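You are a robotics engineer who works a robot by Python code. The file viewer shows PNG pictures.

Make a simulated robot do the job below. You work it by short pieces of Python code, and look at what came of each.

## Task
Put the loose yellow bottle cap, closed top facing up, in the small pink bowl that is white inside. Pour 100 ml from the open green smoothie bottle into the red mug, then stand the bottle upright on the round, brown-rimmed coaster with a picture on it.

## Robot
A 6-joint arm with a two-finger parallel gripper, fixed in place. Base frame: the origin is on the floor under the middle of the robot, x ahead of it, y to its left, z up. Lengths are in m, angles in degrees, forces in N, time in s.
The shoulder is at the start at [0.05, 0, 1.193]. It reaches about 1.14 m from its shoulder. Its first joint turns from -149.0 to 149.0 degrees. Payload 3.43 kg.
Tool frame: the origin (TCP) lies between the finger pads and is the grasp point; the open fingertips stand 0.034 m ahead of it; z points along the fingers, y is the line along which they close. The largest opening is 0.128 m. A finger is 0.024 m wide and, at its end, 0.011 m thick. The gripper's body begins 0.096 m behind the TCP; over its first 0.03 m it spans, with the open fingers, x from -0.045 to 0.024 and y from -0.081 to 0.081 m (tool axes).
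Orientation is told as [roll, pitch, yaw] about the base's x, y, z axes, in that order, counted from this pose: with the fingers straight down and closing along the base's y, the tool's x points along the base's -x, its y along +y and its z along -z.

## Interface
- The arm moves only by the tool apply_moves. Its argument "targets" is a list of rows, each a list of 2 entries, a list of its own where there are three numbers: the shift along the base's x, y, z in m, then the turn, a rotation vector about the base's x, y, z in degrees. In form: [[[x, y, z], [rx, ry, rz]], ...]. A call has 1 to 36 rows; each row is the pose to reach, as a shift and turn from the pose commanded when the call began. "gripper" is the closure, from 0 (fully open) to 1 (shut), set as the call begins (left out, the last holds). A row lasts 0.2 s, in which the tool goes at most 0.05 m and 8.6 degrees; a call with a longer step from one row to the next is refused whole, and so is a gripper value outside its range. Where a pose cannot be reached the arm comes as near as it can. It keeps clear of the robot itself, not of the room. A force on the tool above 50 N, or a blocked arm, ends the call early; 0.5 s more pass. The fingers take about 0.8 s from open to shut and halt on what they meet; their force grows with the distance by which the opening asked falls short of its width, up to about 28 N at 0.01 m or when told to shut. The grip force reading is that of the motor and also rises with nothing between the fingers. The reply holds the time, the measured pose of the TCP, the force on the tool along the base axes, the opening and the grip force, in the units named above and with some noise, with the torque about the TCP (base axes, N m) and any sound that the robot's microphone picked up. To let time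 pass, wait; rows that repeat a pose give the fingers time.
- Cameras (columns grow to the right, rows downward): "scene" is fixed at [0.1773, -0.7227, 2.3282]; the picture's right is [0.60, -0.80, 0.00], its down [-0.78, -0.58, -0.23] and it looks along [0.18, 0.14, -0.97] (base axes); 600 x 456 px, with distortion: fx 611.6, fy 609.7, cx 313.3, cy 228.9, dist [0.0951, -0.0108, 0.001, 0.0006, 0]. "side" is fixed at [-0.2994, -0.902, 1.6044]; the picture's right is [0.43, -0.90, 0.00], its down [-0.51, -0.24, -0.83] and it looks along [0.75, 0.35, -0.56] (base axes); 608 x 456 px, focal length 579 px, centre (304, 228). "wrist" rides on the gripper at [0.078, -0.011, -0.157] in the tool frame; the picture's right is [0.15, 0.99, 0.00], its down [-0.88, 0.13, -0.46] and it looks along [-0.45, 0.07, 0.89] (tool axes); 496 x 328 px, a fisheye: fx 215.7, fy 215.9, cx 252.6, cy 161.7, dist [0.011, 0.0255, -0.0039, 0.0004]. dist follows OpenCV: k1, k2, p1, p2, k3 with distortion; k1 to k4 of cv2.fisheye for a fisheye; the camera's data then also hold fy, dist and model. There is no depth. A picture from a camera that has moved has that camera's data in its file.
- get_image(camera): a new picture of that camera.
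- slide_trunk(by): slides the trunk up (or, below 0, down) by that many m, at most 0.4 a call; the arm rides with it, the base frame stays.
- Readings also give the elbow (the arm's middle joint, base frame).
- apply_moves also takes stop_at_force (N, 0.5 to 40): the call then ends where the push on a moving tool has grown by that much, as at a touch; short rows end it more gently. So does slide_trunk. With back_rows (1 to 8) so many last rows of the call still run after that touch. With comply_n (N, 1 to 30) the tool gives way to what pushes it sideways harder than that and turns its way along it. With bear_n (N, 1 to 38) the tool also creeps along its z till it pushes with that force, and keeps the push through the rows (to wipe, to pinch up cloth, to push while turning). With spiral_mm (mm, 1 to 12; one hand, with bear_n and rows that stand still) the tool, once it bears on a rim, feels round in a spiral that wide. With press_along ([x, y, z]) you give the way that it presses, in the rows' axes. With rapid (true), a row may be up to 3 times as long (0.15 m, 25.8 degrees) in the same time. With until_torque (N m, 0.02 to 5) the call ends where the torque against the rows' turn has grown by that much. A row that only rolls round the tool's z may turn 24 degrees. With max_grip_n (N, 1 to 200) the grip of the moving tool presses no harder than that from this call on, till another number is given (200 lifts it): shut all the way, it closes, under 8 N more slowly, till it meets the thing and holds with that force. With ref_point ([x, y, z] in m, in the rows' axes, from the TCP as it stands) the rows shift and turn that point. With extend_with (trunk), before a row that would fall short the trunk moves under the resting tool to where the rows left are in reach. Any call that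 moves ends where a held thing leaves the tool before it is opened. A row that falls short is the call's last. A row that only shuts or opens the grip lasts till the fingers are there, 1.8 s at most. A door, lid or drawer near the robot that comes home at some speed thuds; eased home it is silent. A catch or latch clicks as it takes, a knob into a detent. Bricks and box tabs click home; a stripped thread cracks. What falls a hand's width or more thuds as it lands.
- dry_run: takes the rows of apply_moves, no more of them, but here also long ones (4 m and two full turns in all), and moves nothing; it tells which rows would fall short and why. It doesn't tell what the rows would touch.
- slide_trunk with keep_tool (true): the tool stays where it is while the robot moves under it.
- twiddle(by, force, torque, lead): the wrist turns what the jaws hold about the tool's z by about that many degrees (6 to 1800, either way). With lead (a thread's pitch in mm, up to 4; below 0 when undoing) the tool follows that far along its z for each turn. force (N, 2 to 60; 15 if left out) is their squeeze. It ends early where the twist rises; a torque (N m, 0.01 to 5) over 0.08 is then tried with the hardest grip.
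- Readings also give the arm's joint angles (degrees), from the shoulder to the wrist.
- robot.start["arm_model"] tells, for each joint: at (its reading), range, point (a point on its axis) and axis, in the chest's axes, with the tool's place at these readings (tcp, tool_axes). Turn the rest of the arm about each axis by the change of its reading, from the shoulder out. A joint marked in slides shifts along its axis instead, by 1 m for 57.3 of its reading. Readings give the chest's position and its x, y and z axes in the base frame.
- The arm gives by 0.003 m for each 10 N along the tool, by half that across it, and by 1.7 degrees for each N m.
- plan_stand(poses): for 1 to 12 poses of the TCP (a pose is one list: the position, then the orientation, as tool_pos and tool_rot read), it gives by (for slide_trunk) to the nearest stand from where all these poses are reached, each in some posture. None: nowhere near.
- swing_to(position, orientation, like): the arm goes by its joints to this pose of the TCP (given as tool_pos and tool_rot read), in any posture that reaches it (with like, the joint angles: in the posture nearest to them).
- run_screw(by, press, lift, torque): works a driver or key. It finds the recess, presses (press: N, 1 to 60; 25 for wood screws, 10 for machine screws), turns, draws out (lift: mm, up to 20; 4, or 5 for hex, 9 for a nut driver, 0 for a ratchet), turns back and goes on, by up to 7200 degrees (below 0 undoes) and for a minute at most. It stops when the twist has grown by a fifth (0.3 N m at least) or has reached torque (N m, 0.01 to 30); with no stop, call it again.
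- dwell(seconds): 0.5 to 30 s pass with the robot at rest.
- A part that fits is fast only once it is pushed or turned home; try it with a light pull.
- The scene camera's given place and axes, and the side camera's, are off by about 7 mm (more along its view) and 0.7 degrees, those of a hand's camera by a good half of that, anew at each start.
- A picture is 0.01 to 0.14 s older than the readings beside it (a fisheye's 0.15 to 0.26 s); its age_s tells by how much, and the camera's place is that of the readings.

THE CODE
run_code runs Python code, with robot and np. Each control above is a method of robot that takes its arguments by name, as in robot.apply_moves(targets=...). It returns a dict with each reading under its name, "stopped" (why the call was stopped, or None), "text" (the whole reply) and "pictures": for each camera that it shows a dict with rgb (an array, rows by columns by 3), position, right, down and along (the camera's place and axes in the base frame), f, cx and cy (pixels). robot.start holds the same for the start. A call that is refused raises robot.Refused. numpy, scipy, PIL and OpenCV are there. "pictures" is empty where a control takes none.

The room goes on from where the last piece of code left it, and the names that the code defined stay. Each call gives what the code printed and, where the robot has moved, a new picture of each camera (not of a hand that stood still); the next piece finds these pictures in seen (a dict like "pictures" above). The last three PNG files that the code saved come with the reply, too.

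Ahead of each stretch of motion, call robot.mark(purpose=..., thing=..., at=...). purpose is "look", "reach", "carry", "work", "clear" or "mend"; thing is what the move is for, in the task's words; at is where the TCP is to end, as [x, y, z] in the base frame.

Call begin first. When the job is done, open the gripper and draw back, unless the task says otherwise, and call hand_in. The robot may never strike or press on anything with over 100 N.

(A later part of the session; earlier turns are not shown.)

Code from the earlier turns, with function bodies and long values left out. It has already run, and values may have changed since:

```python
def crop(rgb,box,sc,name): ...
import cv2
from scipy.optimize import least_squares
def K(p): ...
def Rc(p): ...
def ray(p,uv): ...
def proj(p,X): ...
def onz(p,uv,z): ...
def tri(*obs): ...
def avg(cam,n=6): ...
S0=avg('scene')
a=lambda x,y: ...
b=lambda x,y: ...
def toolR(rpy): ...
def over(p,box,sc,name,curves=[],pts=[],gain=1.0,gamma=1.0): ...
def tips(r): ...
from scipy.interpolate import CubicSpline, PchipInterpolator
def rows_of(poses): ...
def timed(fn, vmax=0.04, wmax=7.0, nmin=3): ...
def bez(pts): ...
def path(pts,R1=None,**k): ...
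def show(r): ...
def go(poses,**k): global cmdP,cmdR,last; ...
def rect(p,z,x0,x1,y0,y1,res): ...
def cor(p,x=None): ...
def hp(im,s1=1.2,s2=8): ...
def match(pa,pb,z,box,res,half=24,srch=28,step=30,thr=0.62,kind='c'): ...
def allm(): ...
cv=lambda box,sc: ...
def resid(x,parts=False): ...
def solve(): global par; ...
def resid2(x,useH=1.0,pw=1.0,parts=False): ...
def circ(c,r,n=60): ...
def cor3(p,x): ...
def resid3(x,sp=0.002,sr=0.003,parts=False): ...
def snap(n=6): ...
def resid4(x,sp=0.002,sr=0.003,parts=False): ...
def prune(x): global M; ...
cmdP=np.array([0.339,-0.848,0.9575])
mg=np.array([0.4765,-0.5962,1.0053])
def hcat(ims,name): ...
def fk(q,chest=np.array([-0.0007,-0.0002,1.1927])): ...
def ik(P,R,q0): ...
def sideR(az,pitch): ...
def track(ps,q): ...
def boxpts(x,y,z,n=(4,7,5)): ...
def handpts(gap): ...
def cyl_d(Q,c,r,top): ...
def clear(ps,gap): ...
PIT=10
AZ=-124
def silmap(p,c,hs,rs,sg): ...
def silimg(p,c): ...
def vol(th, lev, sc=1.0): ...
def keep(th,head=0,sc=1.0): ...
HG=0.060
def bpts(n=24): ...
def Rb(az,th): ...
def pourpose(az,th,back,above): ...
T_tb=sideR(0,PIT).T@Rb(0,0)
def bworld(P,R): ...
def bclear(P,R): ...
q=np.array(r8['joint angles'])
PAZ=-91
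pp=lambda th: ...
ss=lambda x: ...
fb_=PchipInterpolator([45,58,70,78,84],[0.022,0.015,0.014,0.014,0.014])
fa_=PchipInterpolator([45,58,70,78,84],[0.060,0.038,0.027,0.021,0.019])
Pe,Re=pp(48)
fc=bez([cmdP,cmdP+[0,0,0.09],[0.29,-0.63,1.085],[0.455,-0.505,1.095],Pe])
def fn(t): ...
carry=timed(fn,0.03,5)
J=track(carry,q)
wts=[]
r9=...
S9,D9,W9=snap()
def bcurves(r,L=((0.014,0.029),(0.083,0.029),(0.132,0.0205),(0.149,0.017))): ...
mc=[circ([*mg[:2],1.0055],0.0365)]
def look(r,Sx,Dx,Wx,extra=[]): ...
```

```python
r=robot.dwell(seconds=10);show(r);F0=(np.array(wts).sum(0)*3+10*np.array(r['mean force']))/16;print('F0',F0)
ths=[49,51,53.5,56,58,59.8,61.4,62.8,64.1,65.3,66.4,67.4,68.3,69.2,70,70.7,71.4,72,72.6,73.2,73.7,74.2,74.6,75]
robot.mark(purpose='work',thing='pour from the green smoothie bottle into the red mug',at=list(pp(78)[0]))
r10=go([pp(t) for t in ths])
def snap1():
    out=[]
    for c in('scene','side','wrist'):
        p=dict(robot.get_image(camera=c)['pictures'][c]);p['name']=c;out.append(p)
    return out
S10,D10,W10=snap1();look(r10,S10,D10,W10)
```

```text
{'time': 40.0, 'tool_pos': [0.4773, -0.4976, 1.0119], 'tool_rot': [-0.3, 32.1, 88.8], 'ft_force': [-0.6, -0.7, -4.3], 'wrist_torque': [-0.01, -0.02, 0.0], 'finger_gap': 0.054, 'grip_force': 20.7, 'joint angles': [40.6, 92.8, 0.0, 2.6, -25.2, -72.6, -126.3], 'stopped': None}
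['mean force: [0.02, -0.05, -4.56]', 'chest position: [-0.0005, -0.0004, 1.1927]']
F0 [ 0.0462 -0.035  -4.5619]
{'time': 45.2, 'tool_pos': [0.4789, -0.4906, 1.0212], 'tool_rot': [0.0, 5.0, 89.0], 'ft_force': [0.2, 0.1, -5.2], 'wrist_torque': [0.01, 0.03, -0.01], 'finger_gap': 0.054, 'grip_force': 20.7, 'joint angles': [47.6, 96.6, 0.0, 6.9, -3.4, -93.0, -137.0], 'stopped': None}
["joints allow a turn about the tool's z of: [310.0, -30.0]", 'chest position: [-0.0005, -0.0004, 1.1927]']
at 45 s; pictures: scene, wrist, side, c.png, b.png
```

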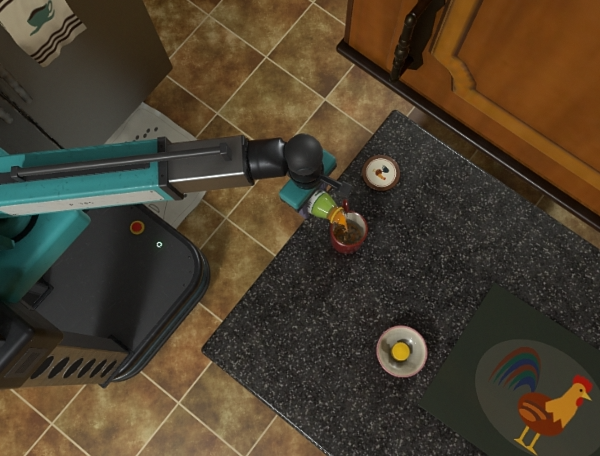

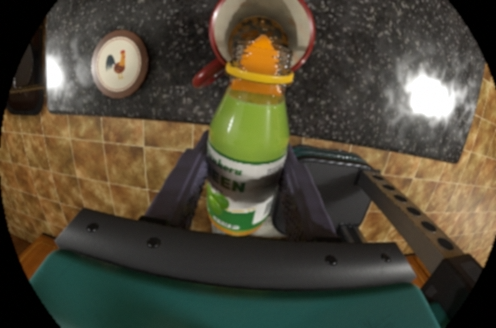

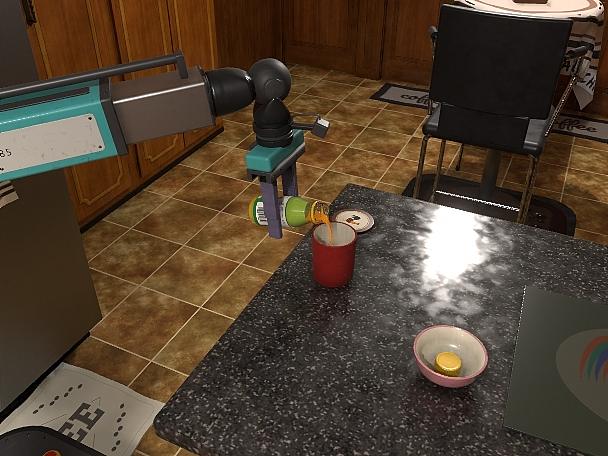

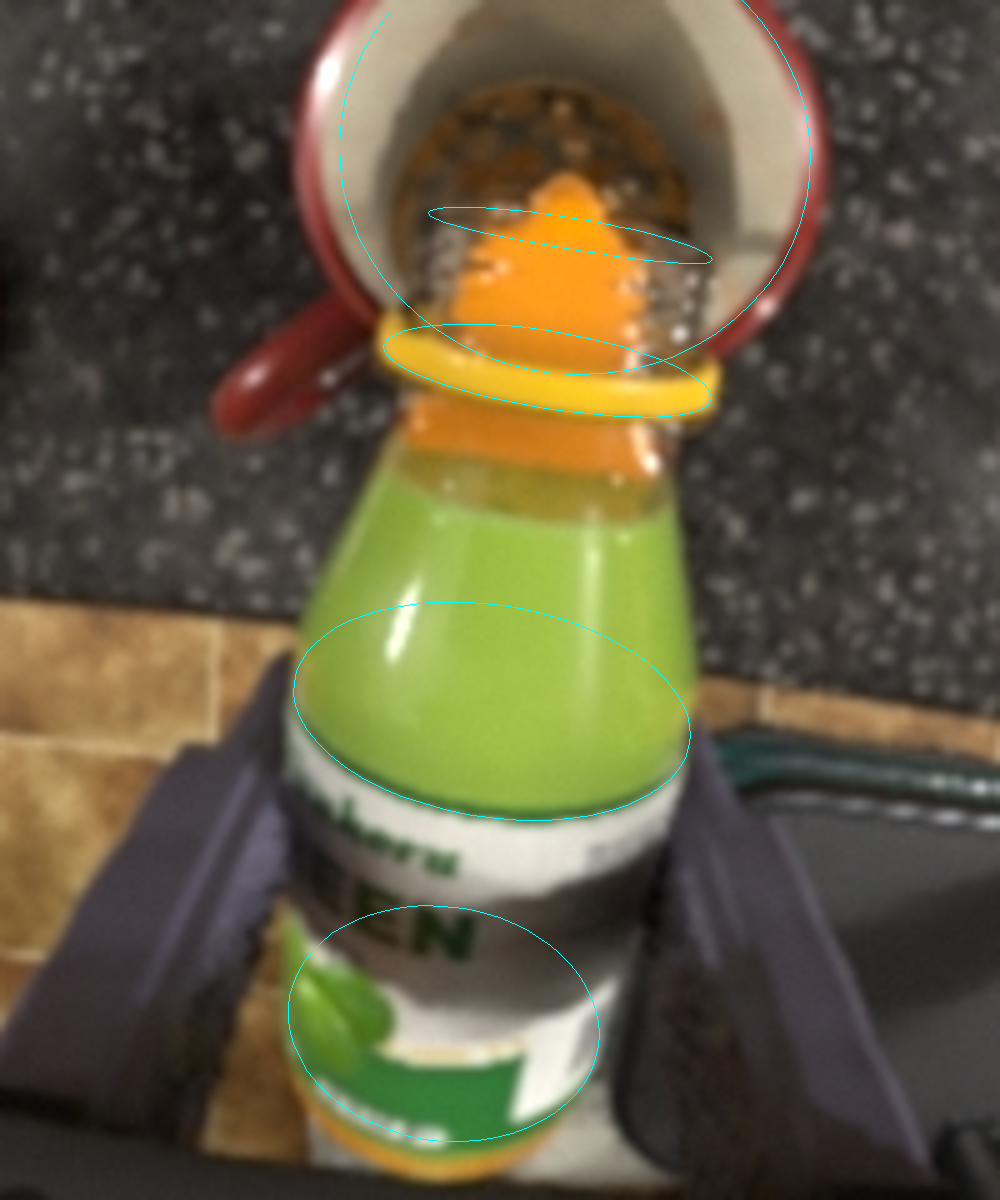

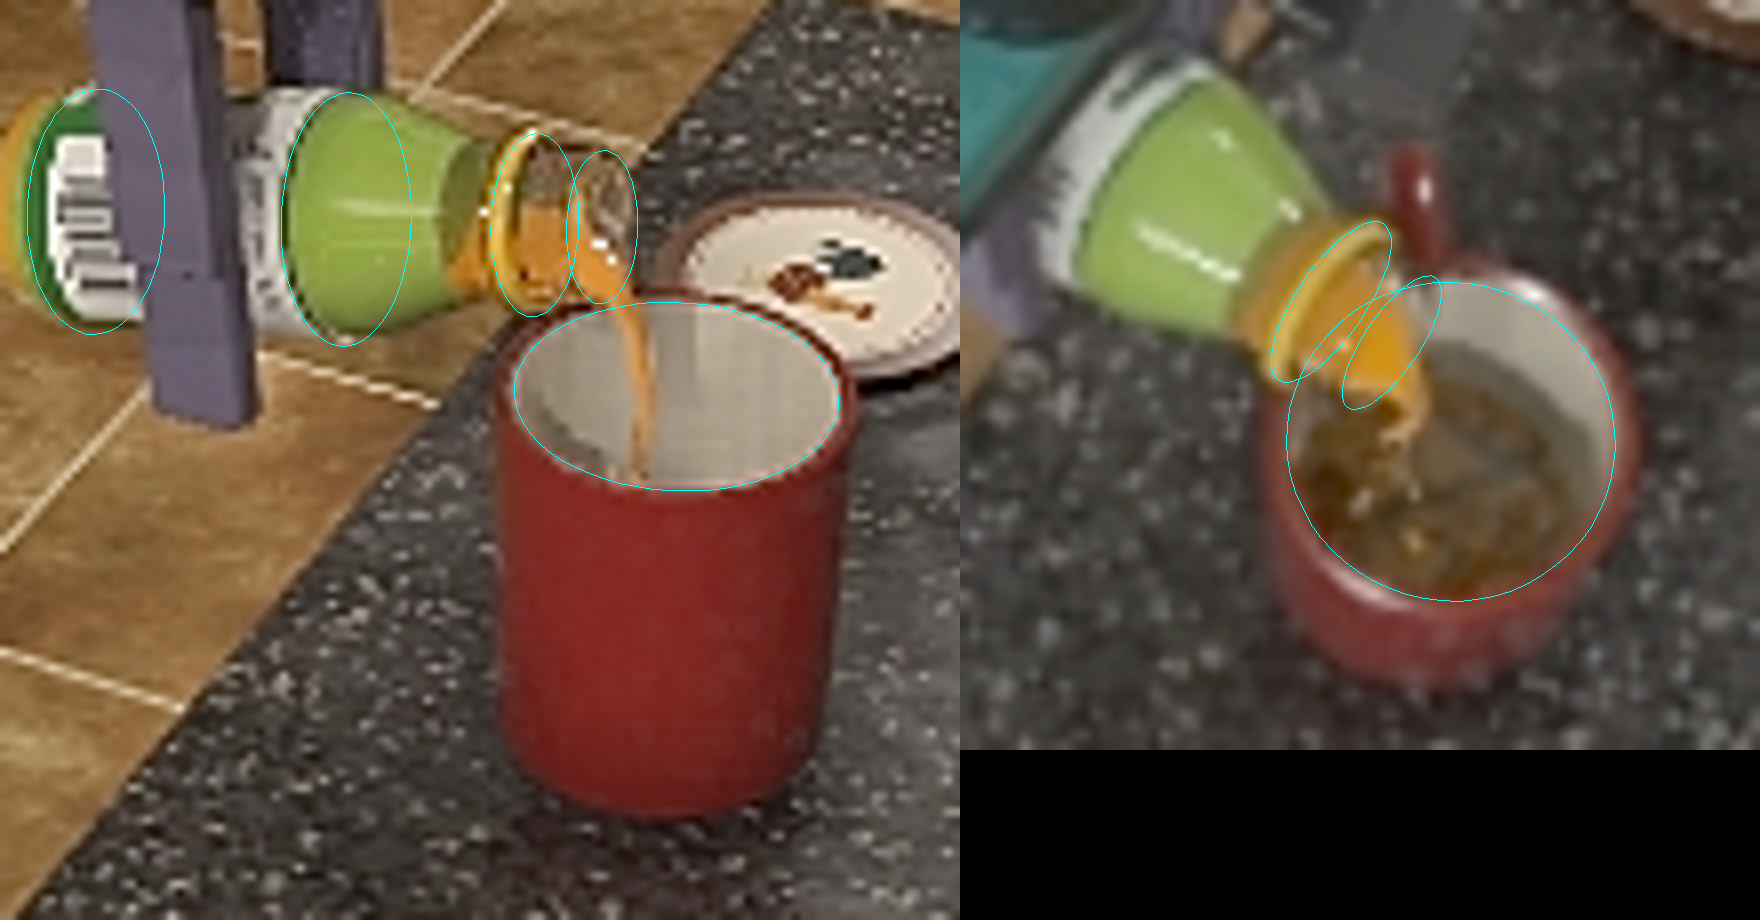

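```python
r=robot.dwell(seconds=3);show(r);S11a,D11a,W11a=snap1()
r11=robot.dwell(seconds=8);show(r11);print('poured g',(r11['mean force'][2]-F0[2])/9.81*1000)
S11,D11,W11=snap();look(r11,S11,D11,W11)
hcat([over(cor(p),(200,0,320,100),5,None,gamma=.8) for p in (W10,W11a,W11)],'a.png')
```

```text
{'time': 51.1, 'tool_pos': [0.4788, -0.4906, 1.0212], 'tool_rot': [0.0, 5.0, 89.0], 'ft_force': [0.2, 0.0, -4.4], 'wrist_torque': [-0.02, -0.03, 0.01], 'finger_gap': 0.054, 'grip_force': 21.1, 'joint angles': [47.6, 96.6, 0.0, 6.9, -3.4, -93.0, -137.0], 'stopped': None}
['mean force: [-0.03, -0.12, -4.47]', 'chest position: [-0.0005, -0.0004, 1.1927]']
{'time': 59.1, 'tool_pos': [0.4788, -0.4906, 1.0212], 'tool_rot': [0.0, 5.0, 89.0], 'ft_force': [0.1, -0.3, -5.1], 'wrist_torque': [0.03, 0.03, 0.02], 'finger_gap': 0.054, 'grip_force': 21.0, 'joint angles': [47.6, 96.6, 0.0, 6.9, -3.4, -93.0, -137.0], 'stopped': None}
['mean force: [-0.07, -0.02, -4.24]', 'chest position: [-0.0005, -0.0004, 1.1927]']
poured g 32.81090723751268
at 59 s; pictures: scene, wrist, side, c.png, b.png, a.png
```

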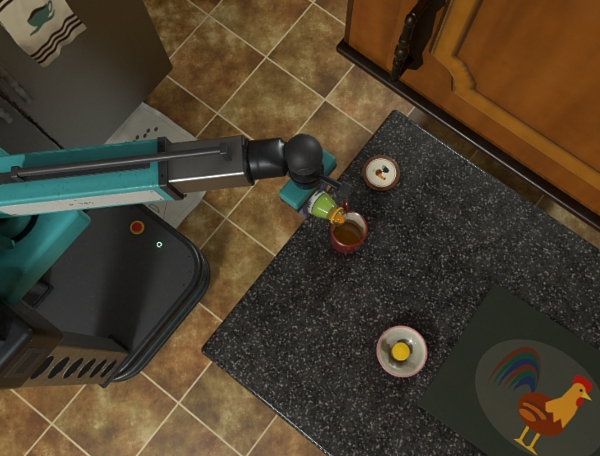

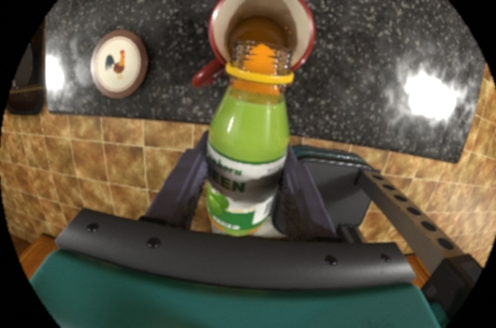

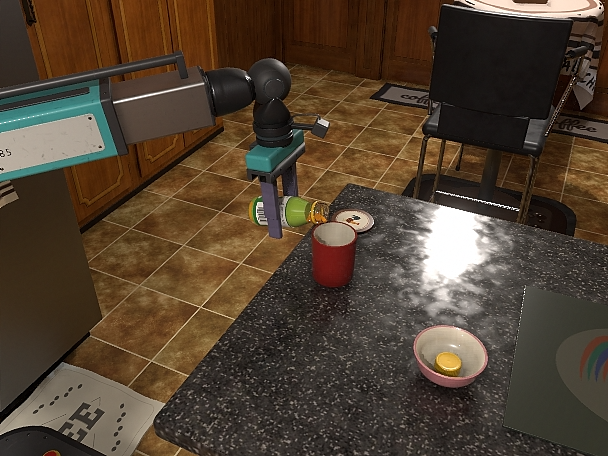

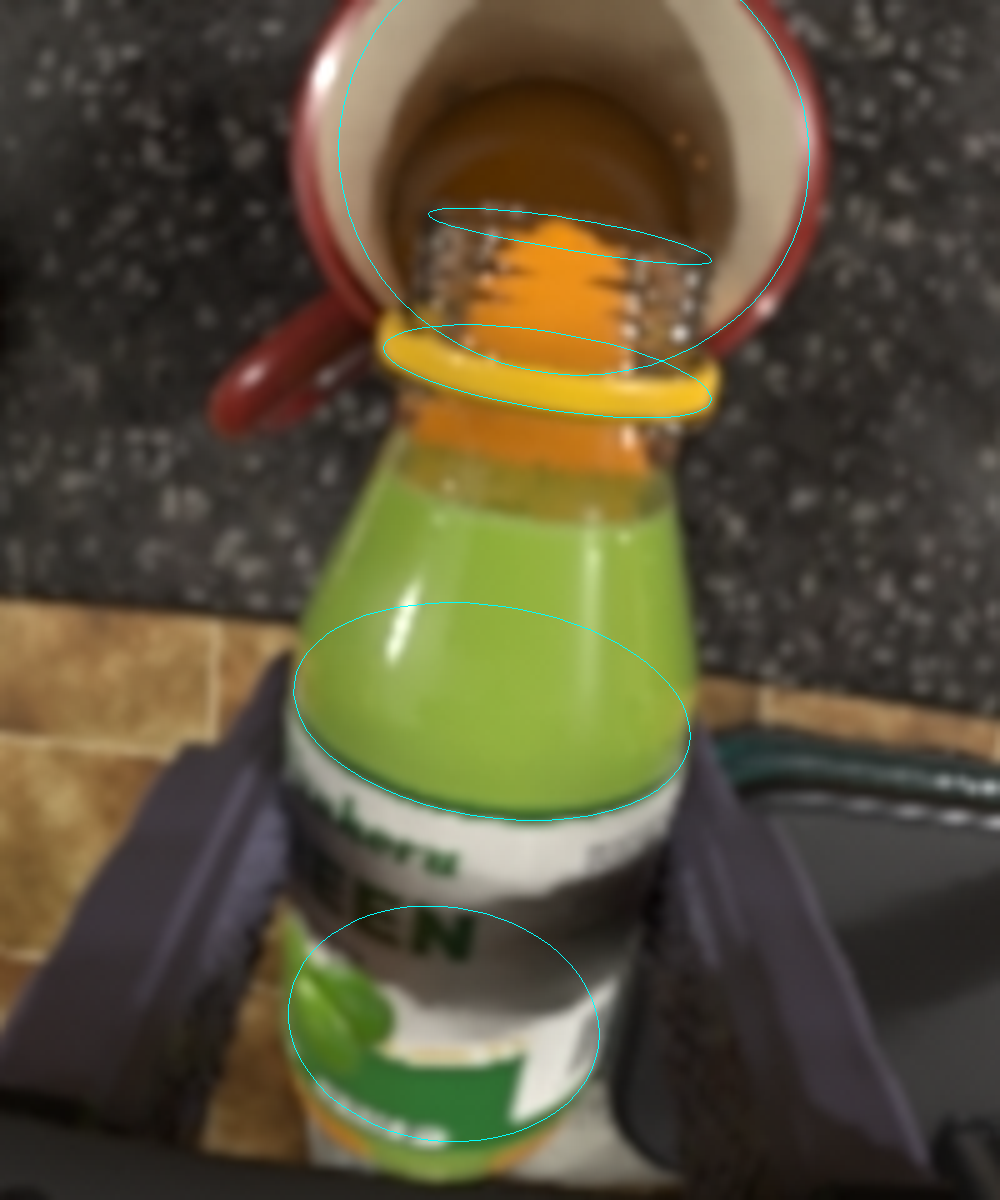

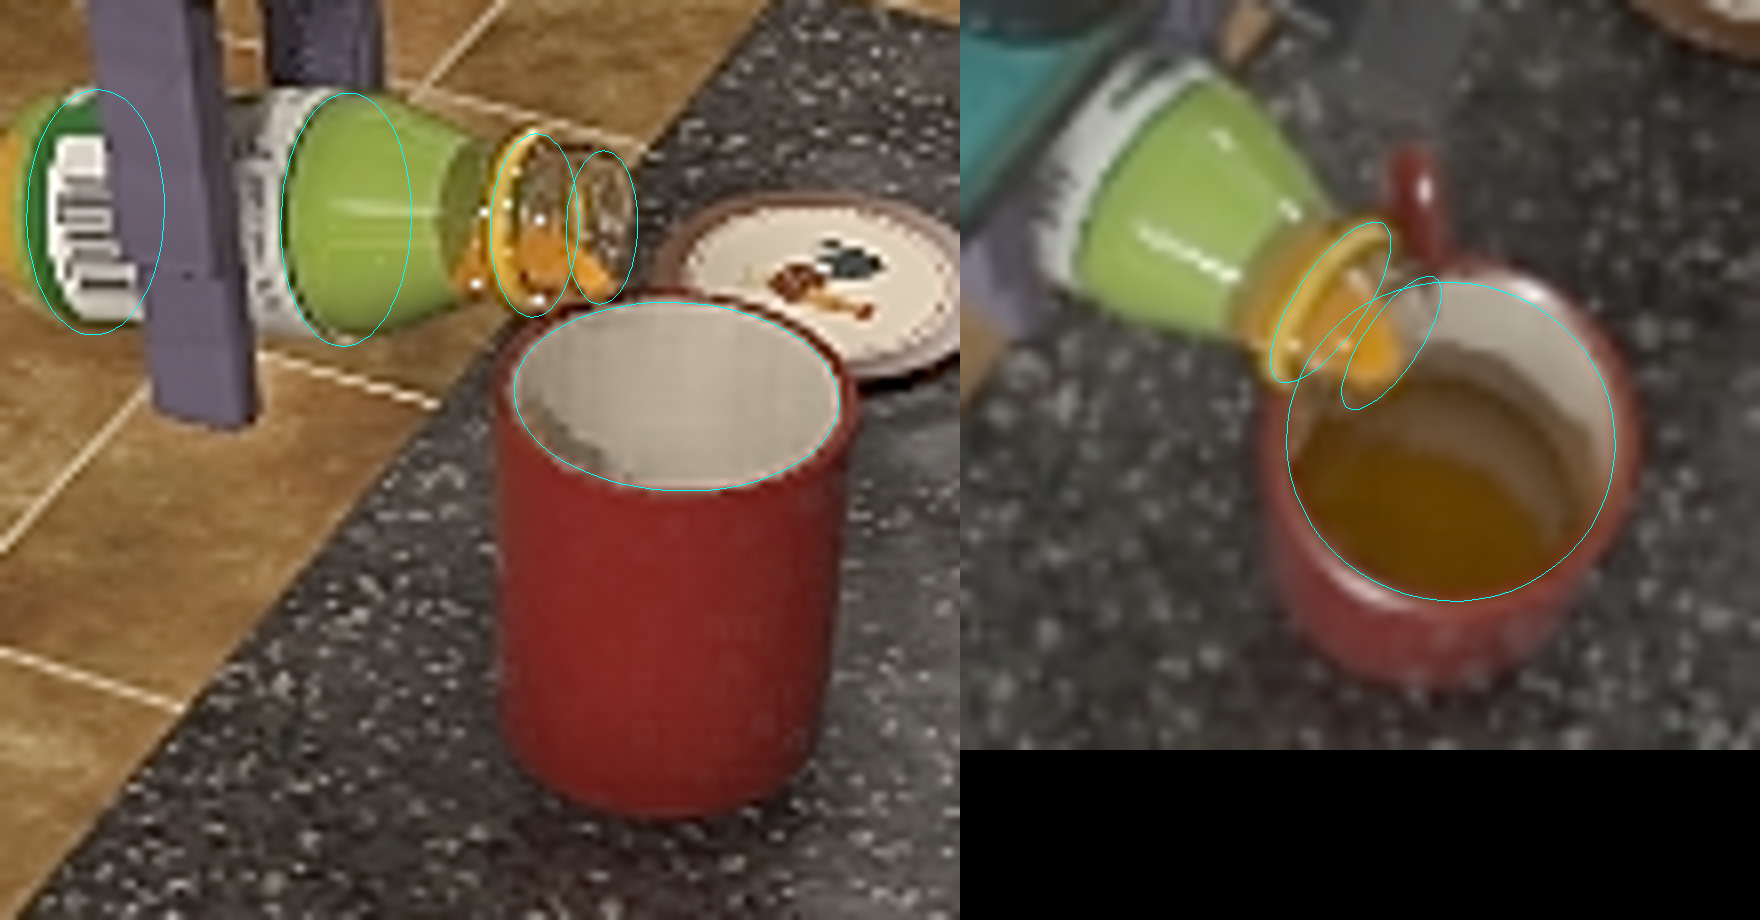

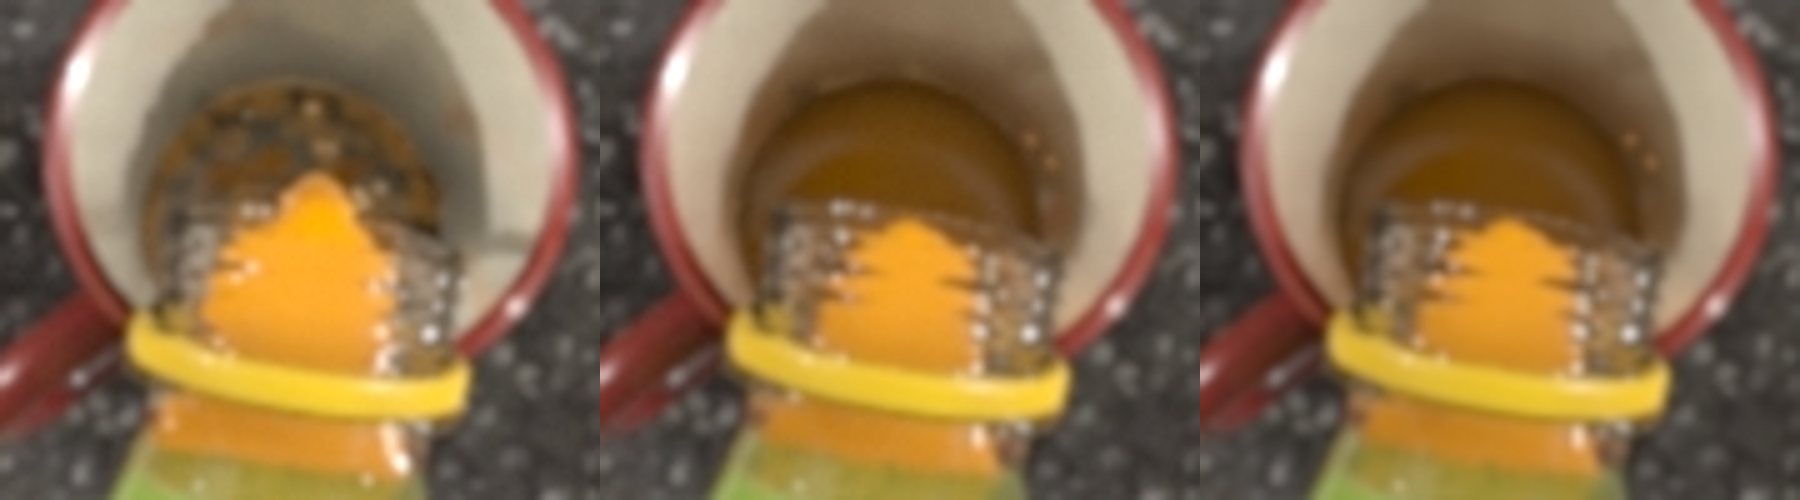

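```python
ths=np.linspace(75,81,16)[1:]
r12=go([pp(t) for t in ths]);S12,D12,W12=snap1()
r=robot.dwell(seconds=4);show(r);S13a,D13a,W13a=snap1()
r13=robot.dwell(seconds=12);show(r13);print('poured g',(r13['mean force'][2]-F0[2])/9.81*1000)
S13,D13,W13=snap();look(r13,S13,D13,W13)
hcat([over(cor(p),(200,0,320,100),5,None,gamma=.8) for p in (W12,W13a)]+[over(cor(D12),(270,185,370,295),5,None)],'a.png')
```

```text
{'time': 62.5, 'tool_pos': [0.4783, -0.4922, 1.028], 'tool_rot': [0.2, -1.0, 89.1], 'ft_force': [0.3, -0.7, -3.7], 'wrist_torque': [0.03, -0.02, 0.01], 'finger_gap': 0.054, 'grip_force': 21.4, 'joint angles': [49.1, 97.0, 0.0, 8.1, 0.4, -98.0, -138.2], 'stopped': None}
["joints allow a turn about the tool's z of: [310.0, -30.0]", 'chest position: [-0.0005, -0.0006, 1.1927]']
{'time': 66.5, 'tool_pos': [0.4781, -0.4919, 1.028], 'tool_rot': [0.2, -1.0, 89.1], 'ft_force': [-0.4, 0.3, -3.4], 'wrist_torque': [0.01, -0.01, 0.02], 'finger_gap': 0.054, 'grip_force': 21.4, 'joint angles': [49.1, 97.0, 0.0, 8.1, 0.4, -98.0, -138.2], 'stopped': None}
['mean force: [0.03, 0.02, -3.9]', 'chest position: [-0.0005, -0.0004, 1.1927]']
{'time': 78.6, 'tool_pos': [0.4781, -0.4919, 1.0281], 'tool_rot': [0.2, -1.0, 89.1], 'ft_force': [-0.8, -0.1, -4.0], 'wrist_torque': [-0.03, 0.0, 0.02], 'finger_gap': 0.054, 'grip_force': 20.8, 'joint angles': [49.1, 97.0, 0.0, 8.1, 0.4, -98.0, -138.2], 'stopped': None}
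['mean force: [-0.01, -0.03, -3.79]', 'chest position: [-0.0006, -0.0004, 1.1927]']
poured g 78.68246687054022
at 79 s; pictures: scene, wrist, side, c.png, b.png, a.png
```

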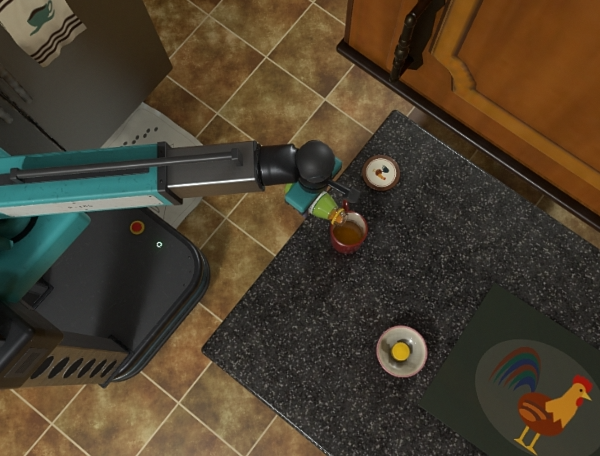

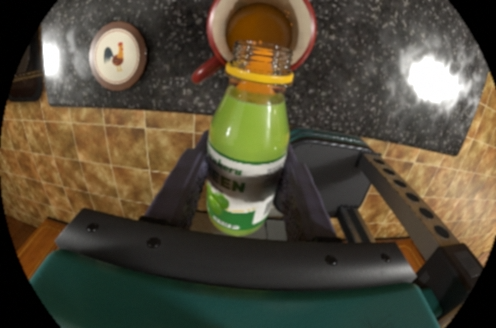

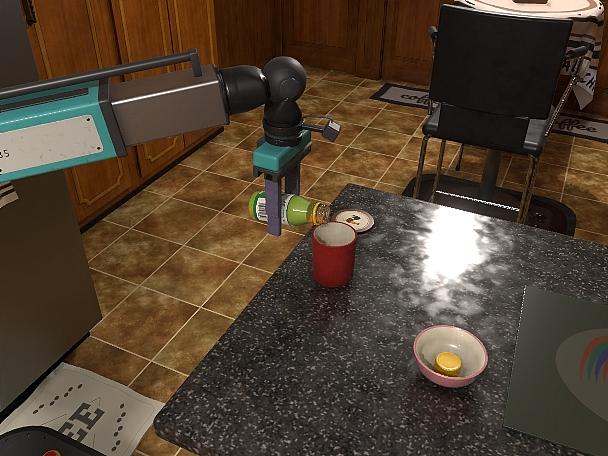

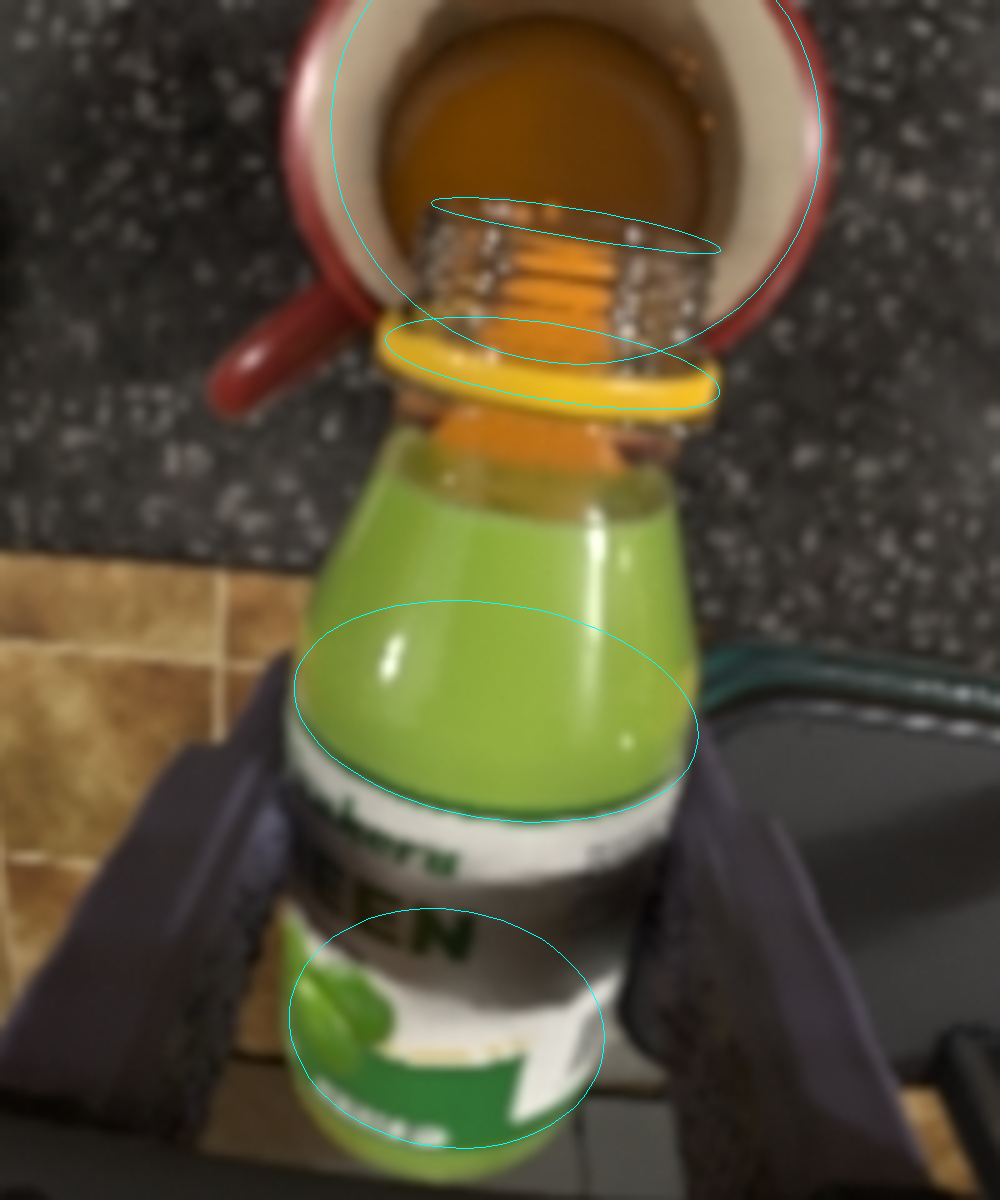

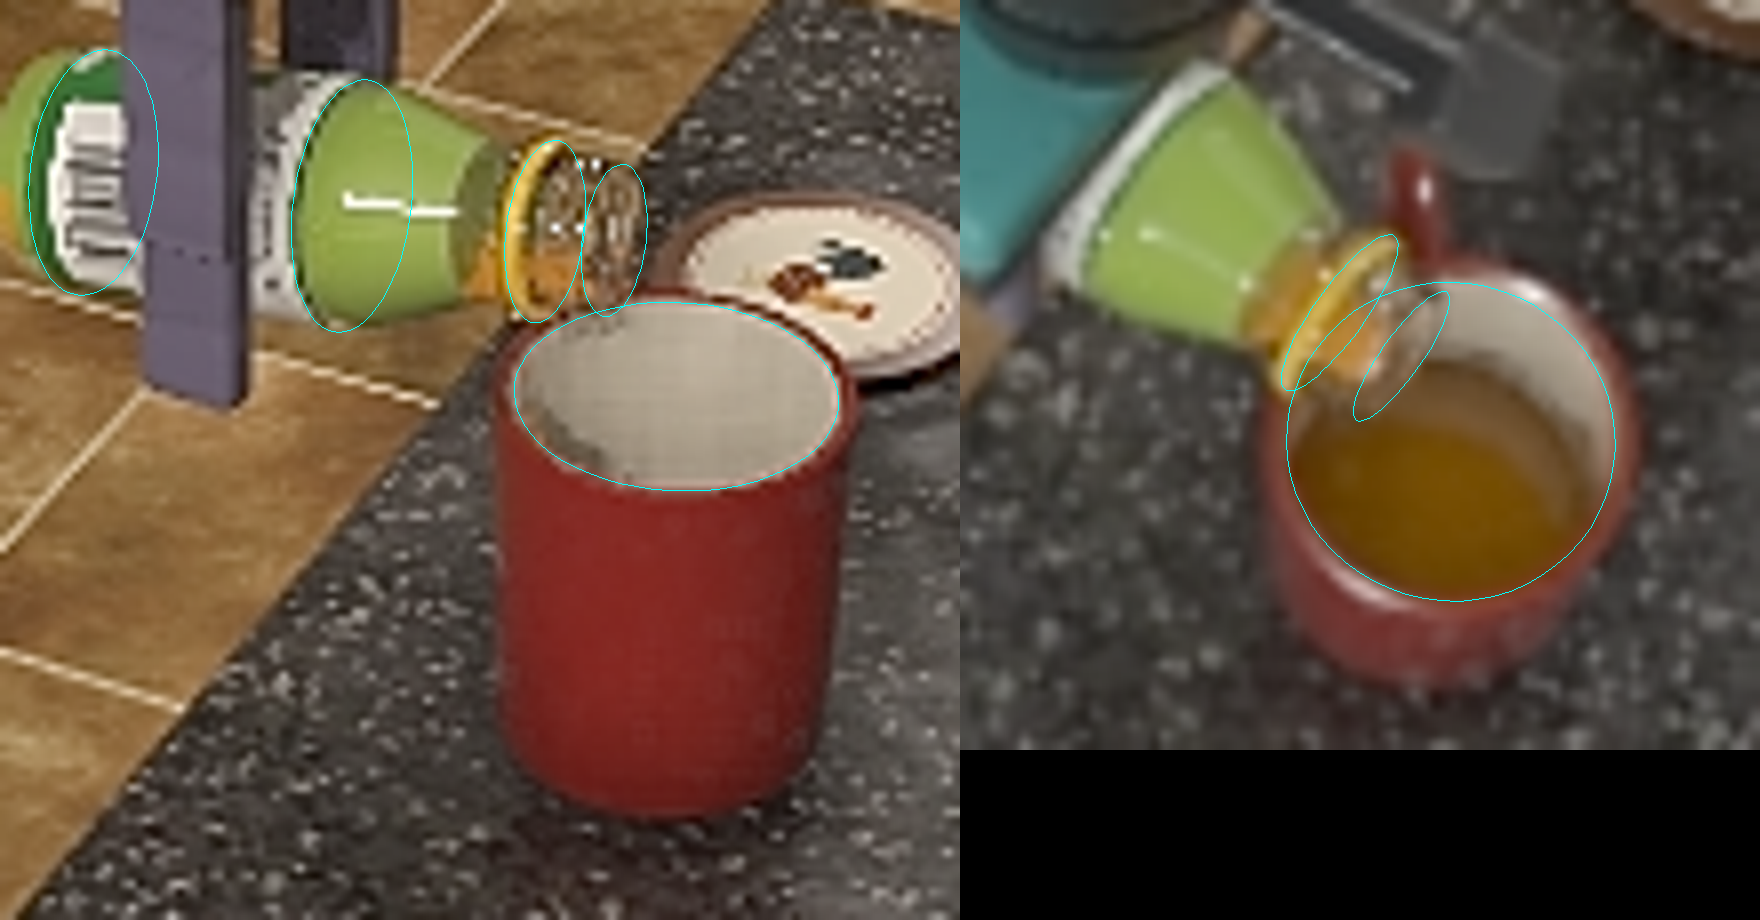

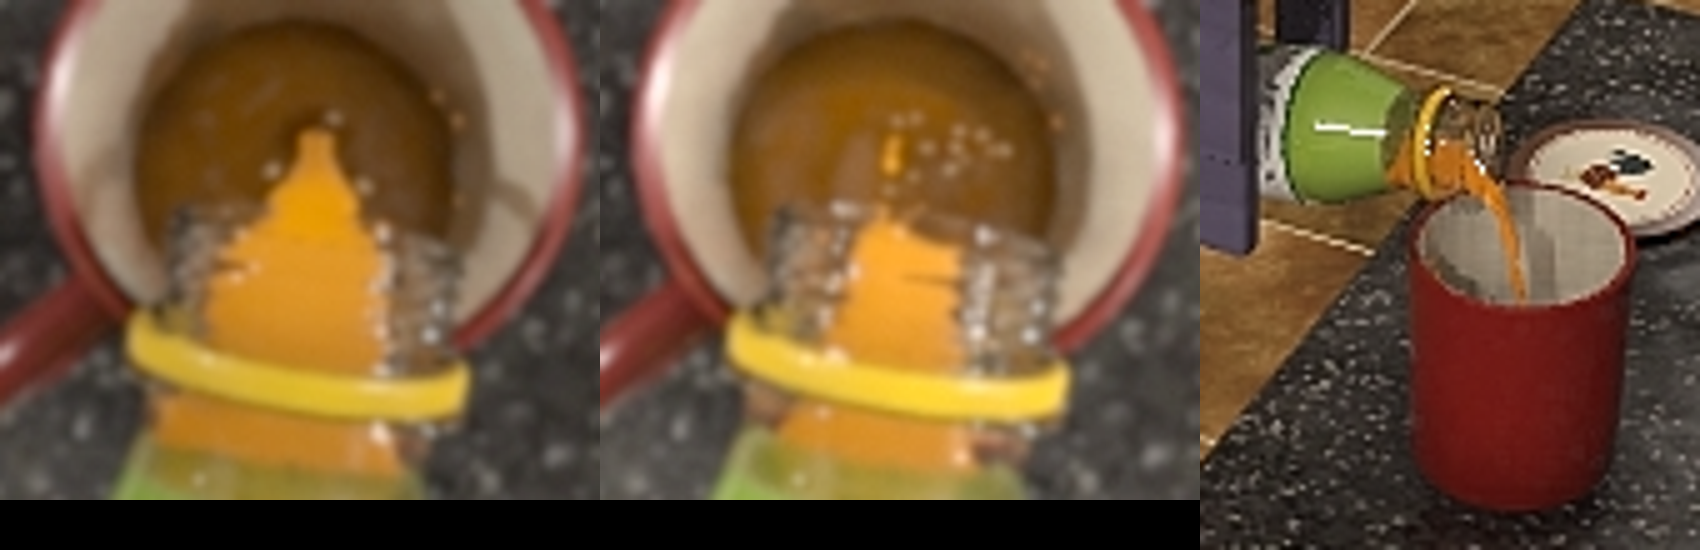

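```python
def sample(p,X):
    uv=proj(p,X.reshape(-1,3)).reshape(*X.shape[:-1],2).astype(np.float32)
    return cv2.remap(np.asarray(p['rgb'],np.float32),uv[...,0],uv[...,1],cv2.INTER_CUBIC),uv
def fitedge(p,z,c,r0,angs,chan,sign,dr=0.006):
    c=np.array(c[:2],float)
    for it in range(3):
        rs=np.arange(r0-dr,r0+dr,0.0001);pts=[]
        for a_ in np.radians(angs):
            aa=a_+np.radians([-3,-1.5,0,1.5,3])[:,None]
            X=np.stack([c[0]+rs*np.cos(aa),c[1]+rs*np.sin(aa),np.full((5,len(rs)),z)],-1);v,uv=sample(p,X)
            if uv[...,1].min()<0.5: continue
            g=np.gradient(cv2.GaussianBlur(chan(v).mean(0)[None],(0,0),3)[0])*sign;i=g[4:-4].argmax()+4
            pts.append(X[2,i,:2])
        pts=np.array(pts);o=least_squares(lambda q:np.linalg.norm(pts-q[:2],axis=1)-q[2],[*c,r0],loss='soft_l1',f_scale=0.0002);c,r0=o.x[:2],o.x[2];dr=0.003
    return np.r_[c,r0,np.median(np.abs(o.fun)),len(pts)]
B_=lambda v:v[...,2]
angs=np.arange(-195,16,6)
for n,p,z in (('W10',W10,0.917),('W11',W11,0.922),('W13',W13,0.935)):
    p=cor(p);rim=fitedge(p,1.0045,mg+[0.002,0,0],0.0375,angs,lambda v:v[...,1],-1);lq=fitedge(p,z,rim[:2],0.035,angs,B_,1)
    print(n,'rim',rim*1000,'liq',lq*1000,'camz',p['position'][2],'ratio r/d',lq[2]/(p['position'][2]-z))
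# scene camera: wall brightness against height on the far wall
zs=np.arange(0.89,1.01,0.001);aa=np.radians(np.arange(-25,40,2))[:,None]
import matplotlib;matplotlib.use('Agg');import matplotlib.pyplot as plt
```

```text
W10 rim [  479.7129  -597.1106    38.8206     0.9686 17000.    ] liq [  478.9136  -594.8622    35.3687     0.2012 36000.    ] camz 1.1774802507833875 ratio r/d 0.13578248780194818
W11 rim [  479.1863  -600.7887    39.0859     0.5995 15000.    ] liq [  480.6817  -594.5151    36.8842     0.4621 36000.    ] camz 1.1775808431688817 ratio r/d 0.14431517224692558
W13 rim [  479.1102  -595.7087    39.5734     0.2867 15000.    ] liq [  477.5043  -592.0869    38.2359     1.347  31000.    ] camz 1.174150676419142 ratio r/d 0.1598820956575436
Traceback (most recent call last):
  File "code27", line 24, in <module>
    import matplotlib;matplotlib.use('Agg');import matplotlib.pyplot as plt
    ^^^^^^^^^^^^^^^^^
ModuleNotFoundError: No module named 'matplotlib'
at 79 s; pictures: none, as the robot has not moved
```

```python
zs=np.arange(0.89,0.98,0.004);aa=np.radians(np.arange(-15,40,2))[:,None]
X=np.stack([mg[0]+0.0365*np.cos(aa)+0*zs,mg[1]+0.0365*np.sin(aa)+0*zs,zs+0*aa],-1)
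print(np.c_[zs,np.array([sample(cor(p),X)[0].mean(0)[:,2] for p in (S0,S9,S11,S13)]).T].round(3))
ims=[]
for p in (S9,S11,S13): ims.append(over(cor(p),(326,208,372,256),13,None,gamma=.6))
hcat(ims,'a.png')
```

```text
[[  0.89   20.533  20.483  18.05   24.793]
 [  0.894  17.376  17.336  15.835  23.942]
 [  0.898  15.009  15.006  13.665  22.878]
 [  0.902  14.239  14.174  11.435  21.93 ]
 [  0.906  16.183  15.994   9.543  21.189]
 [  0.91   22.29   22.105   9.45   20.313]
 [  0.914  31.342  31.356  12.675  18.966]
 [  0.918  39.432  39.63   18.972  17.225]
 [  0.922  43.557  43.699  25.929  15.728]
 [  0.926  43.629  43.541  30.493  16.289]
 [  0.93   42.599  42.4    32.508  22.457]
 [  0.934  42.275  42.161  32.919  34.27 ]
 [  0.938  43.66   43.63   34.099  46.797]
 [  0.942  49.304  49.305  39.672  56.119]
 [  0.946  61.337  61.479  51.771  62.837]
 [  0.95   79.648  80.027  70.583  72.014]
 [  0.954  97.553  98.018  89.251  82.872]
 [  0.958 109.088 109.444 101.002  91.515]
 [  0.962 114.092 114.26  105.816  96.598]
 [  0.966 115.326 115.325 106.866  98.906]
 [  0.97  116.677 116.565 108.056 101.178]
 [  0.974 118.077 117.95  109.311 103.771]
 [  0.978 119.806 119.738 111.158 106.457]]
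at 79 s; pictures: a.png
```

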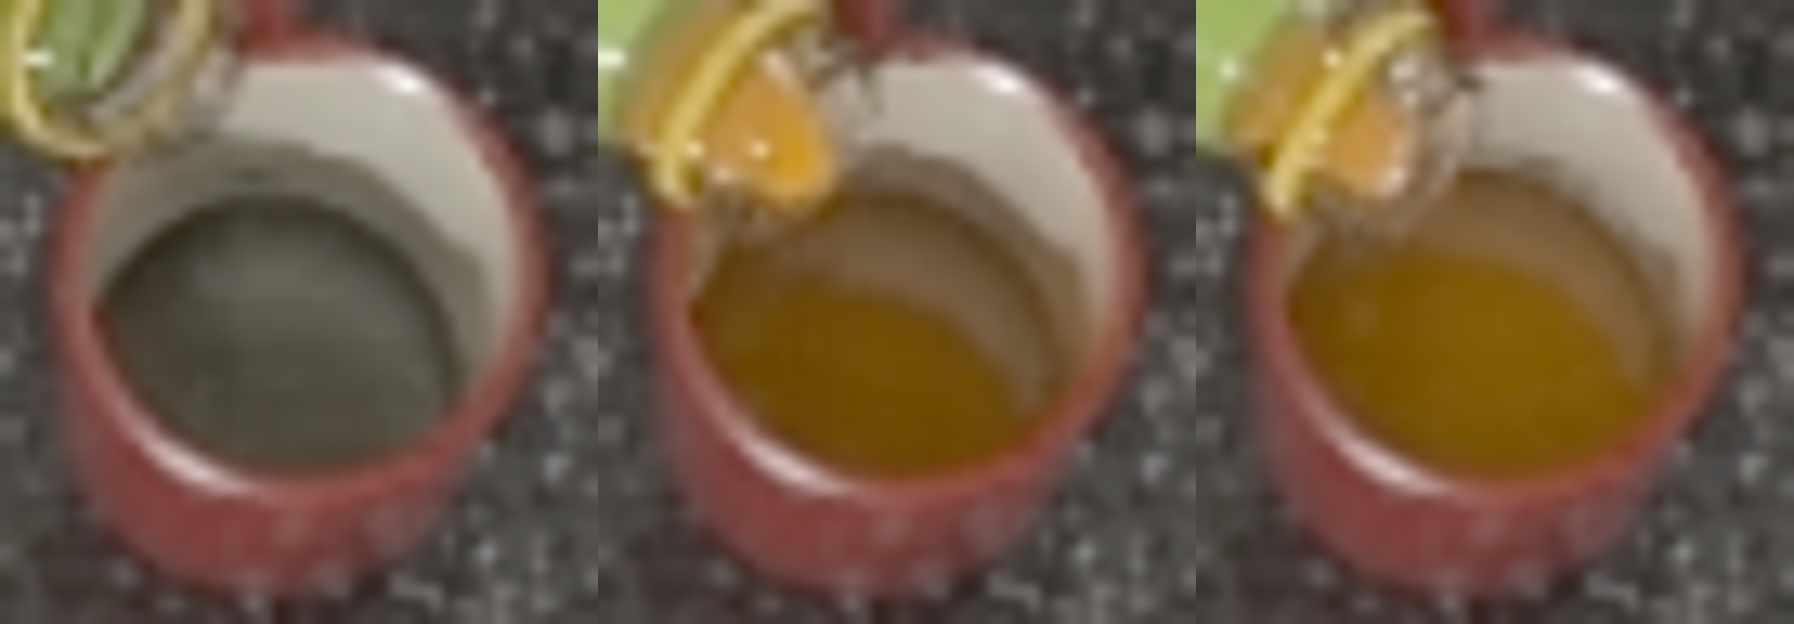

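```python
r14=go([pp(t) for t in np.linspace(81,83,6)[1:]])
r=robot.dwell(seconds=4);show(r)
r15=robot.dwell(seconds=10);show(r15);print('poured g',(r15['mean force'][2]-F0[2])/9.81*1000)
S15,D15,W15=snap();look(r15,S15,D15,W15)
def wall(p,zs,r,a0=-15,a1=35):
    aa=np.radians(np.arange(a0,a1,1.))[:,None]
    X=np.stack([mg[0]+r*np.cos(aa)+0*zs,mg[1]+r*np.sin(aa)+0*zs,zs+0*aa],-1);return sample(cor(p),X)[0].mean(0)
for n,p in (('S11',S11),('S13',S13),('S15',S15)):
    zs=np.arange(0.80,0.905,0.0005);v=wall(p,zs,0.0375,0,40)[:,2];g=np.gradient(cv2.GaussianBlur(v[None],(0,0),6)[0]);za=zs[g.argmax()]
    zs2=np.arange(0.90,0.96,0.0005);v2=wall(p,zs2,0.0365);ratio=v2[:,2]/v2[:,0];g2=np.gradient(cv2.GaussianBlur(ratio[None],(0,0),4)[0])
    print(n,'level from rim reflection',(za+1.0055)/2,'edge',zs2[g2.argmax()],'darkest',zs2[v2[:,2].argmin()])
hcat([over(cor(p),(326,208,372,256),13,None,gamma=.6) for p in (S11,S13,S15)],'a.png')
```

```text
{'time': 80.1, 'tool_pos': [0.4785, -0.4905, 1.0317], 'tool_rot': [-0.1, -2.9, 89.1], 'ft_force': [0.2, 0.4, -3.5], 'wrist_torque': [0.0, -0.02, -0.04], 'finger_gap': 0.054, 'grip_force': 21.1, 'joint angles': [49.6, 97.2, 0.0, 8.4, 1.8, -99.3, -138.4], 'stopped': None}
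["joints allow a turn about the tool's z of: [310.0, -30.0]", 'chest position: [-0.0006, -0.0005, 1.1927]']
{'time': 84.1, 'tool_pos': [0.4785, -0.4905, 1.0317], 'tool_rot': [-0.1, -2.9, 89.1], 'ft_force': [0.1, 0.7, -2.9], 'wrist_torque': [0.02, -0.02, -0.03], 'finger_gap': 0.054, 'grip_force': 21.0, 'joint angles': [49.6, 97.2, 0.0, 8.4, 1.8, -99.3, -138.4], 'stopped': None}
['mean force: [-0.05, 0.03, -3.9]', 'chest position: [-0.0006, -0.0004, 1.1927]']
{'time': 94.1, 'tool_pos': [0.4785, -0.4905, 1.0317], 'tool_rot': [-0.1, -2.9, 89.1], 'ft_force': [-0.3, -0.7, -4.1], 'wrist_torque': [0.0, -0.03, -0.01], 'finger_gap': 0.054, 'grip_force': 20.8, 'joint angles': [49.6, 97.2, 0.0, 8.4, 1.8, -99.3, -138.4], 'stopped': None}
['mean force: [0.09, -0.01, -3.69]', 'chest position: [-0.0006, -0.0004, 1.1927]']
poured g 88.8761467889908
S11 level from rim reflection 0.9207499999999981 edge 0.9169999999999981 darkest 0.9084999999999991
S13 level from rim reflection 0.9344999999999966 edge 0.9319999999999965 darkest 0.9229999999999975
S15 level from rim reflection 0.939249999999996 edge 0.9349999999999962 darkest 0.9259999999999972
at 94 s; pictures: scene, wrist, side, c.png, b.png, a.png
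```

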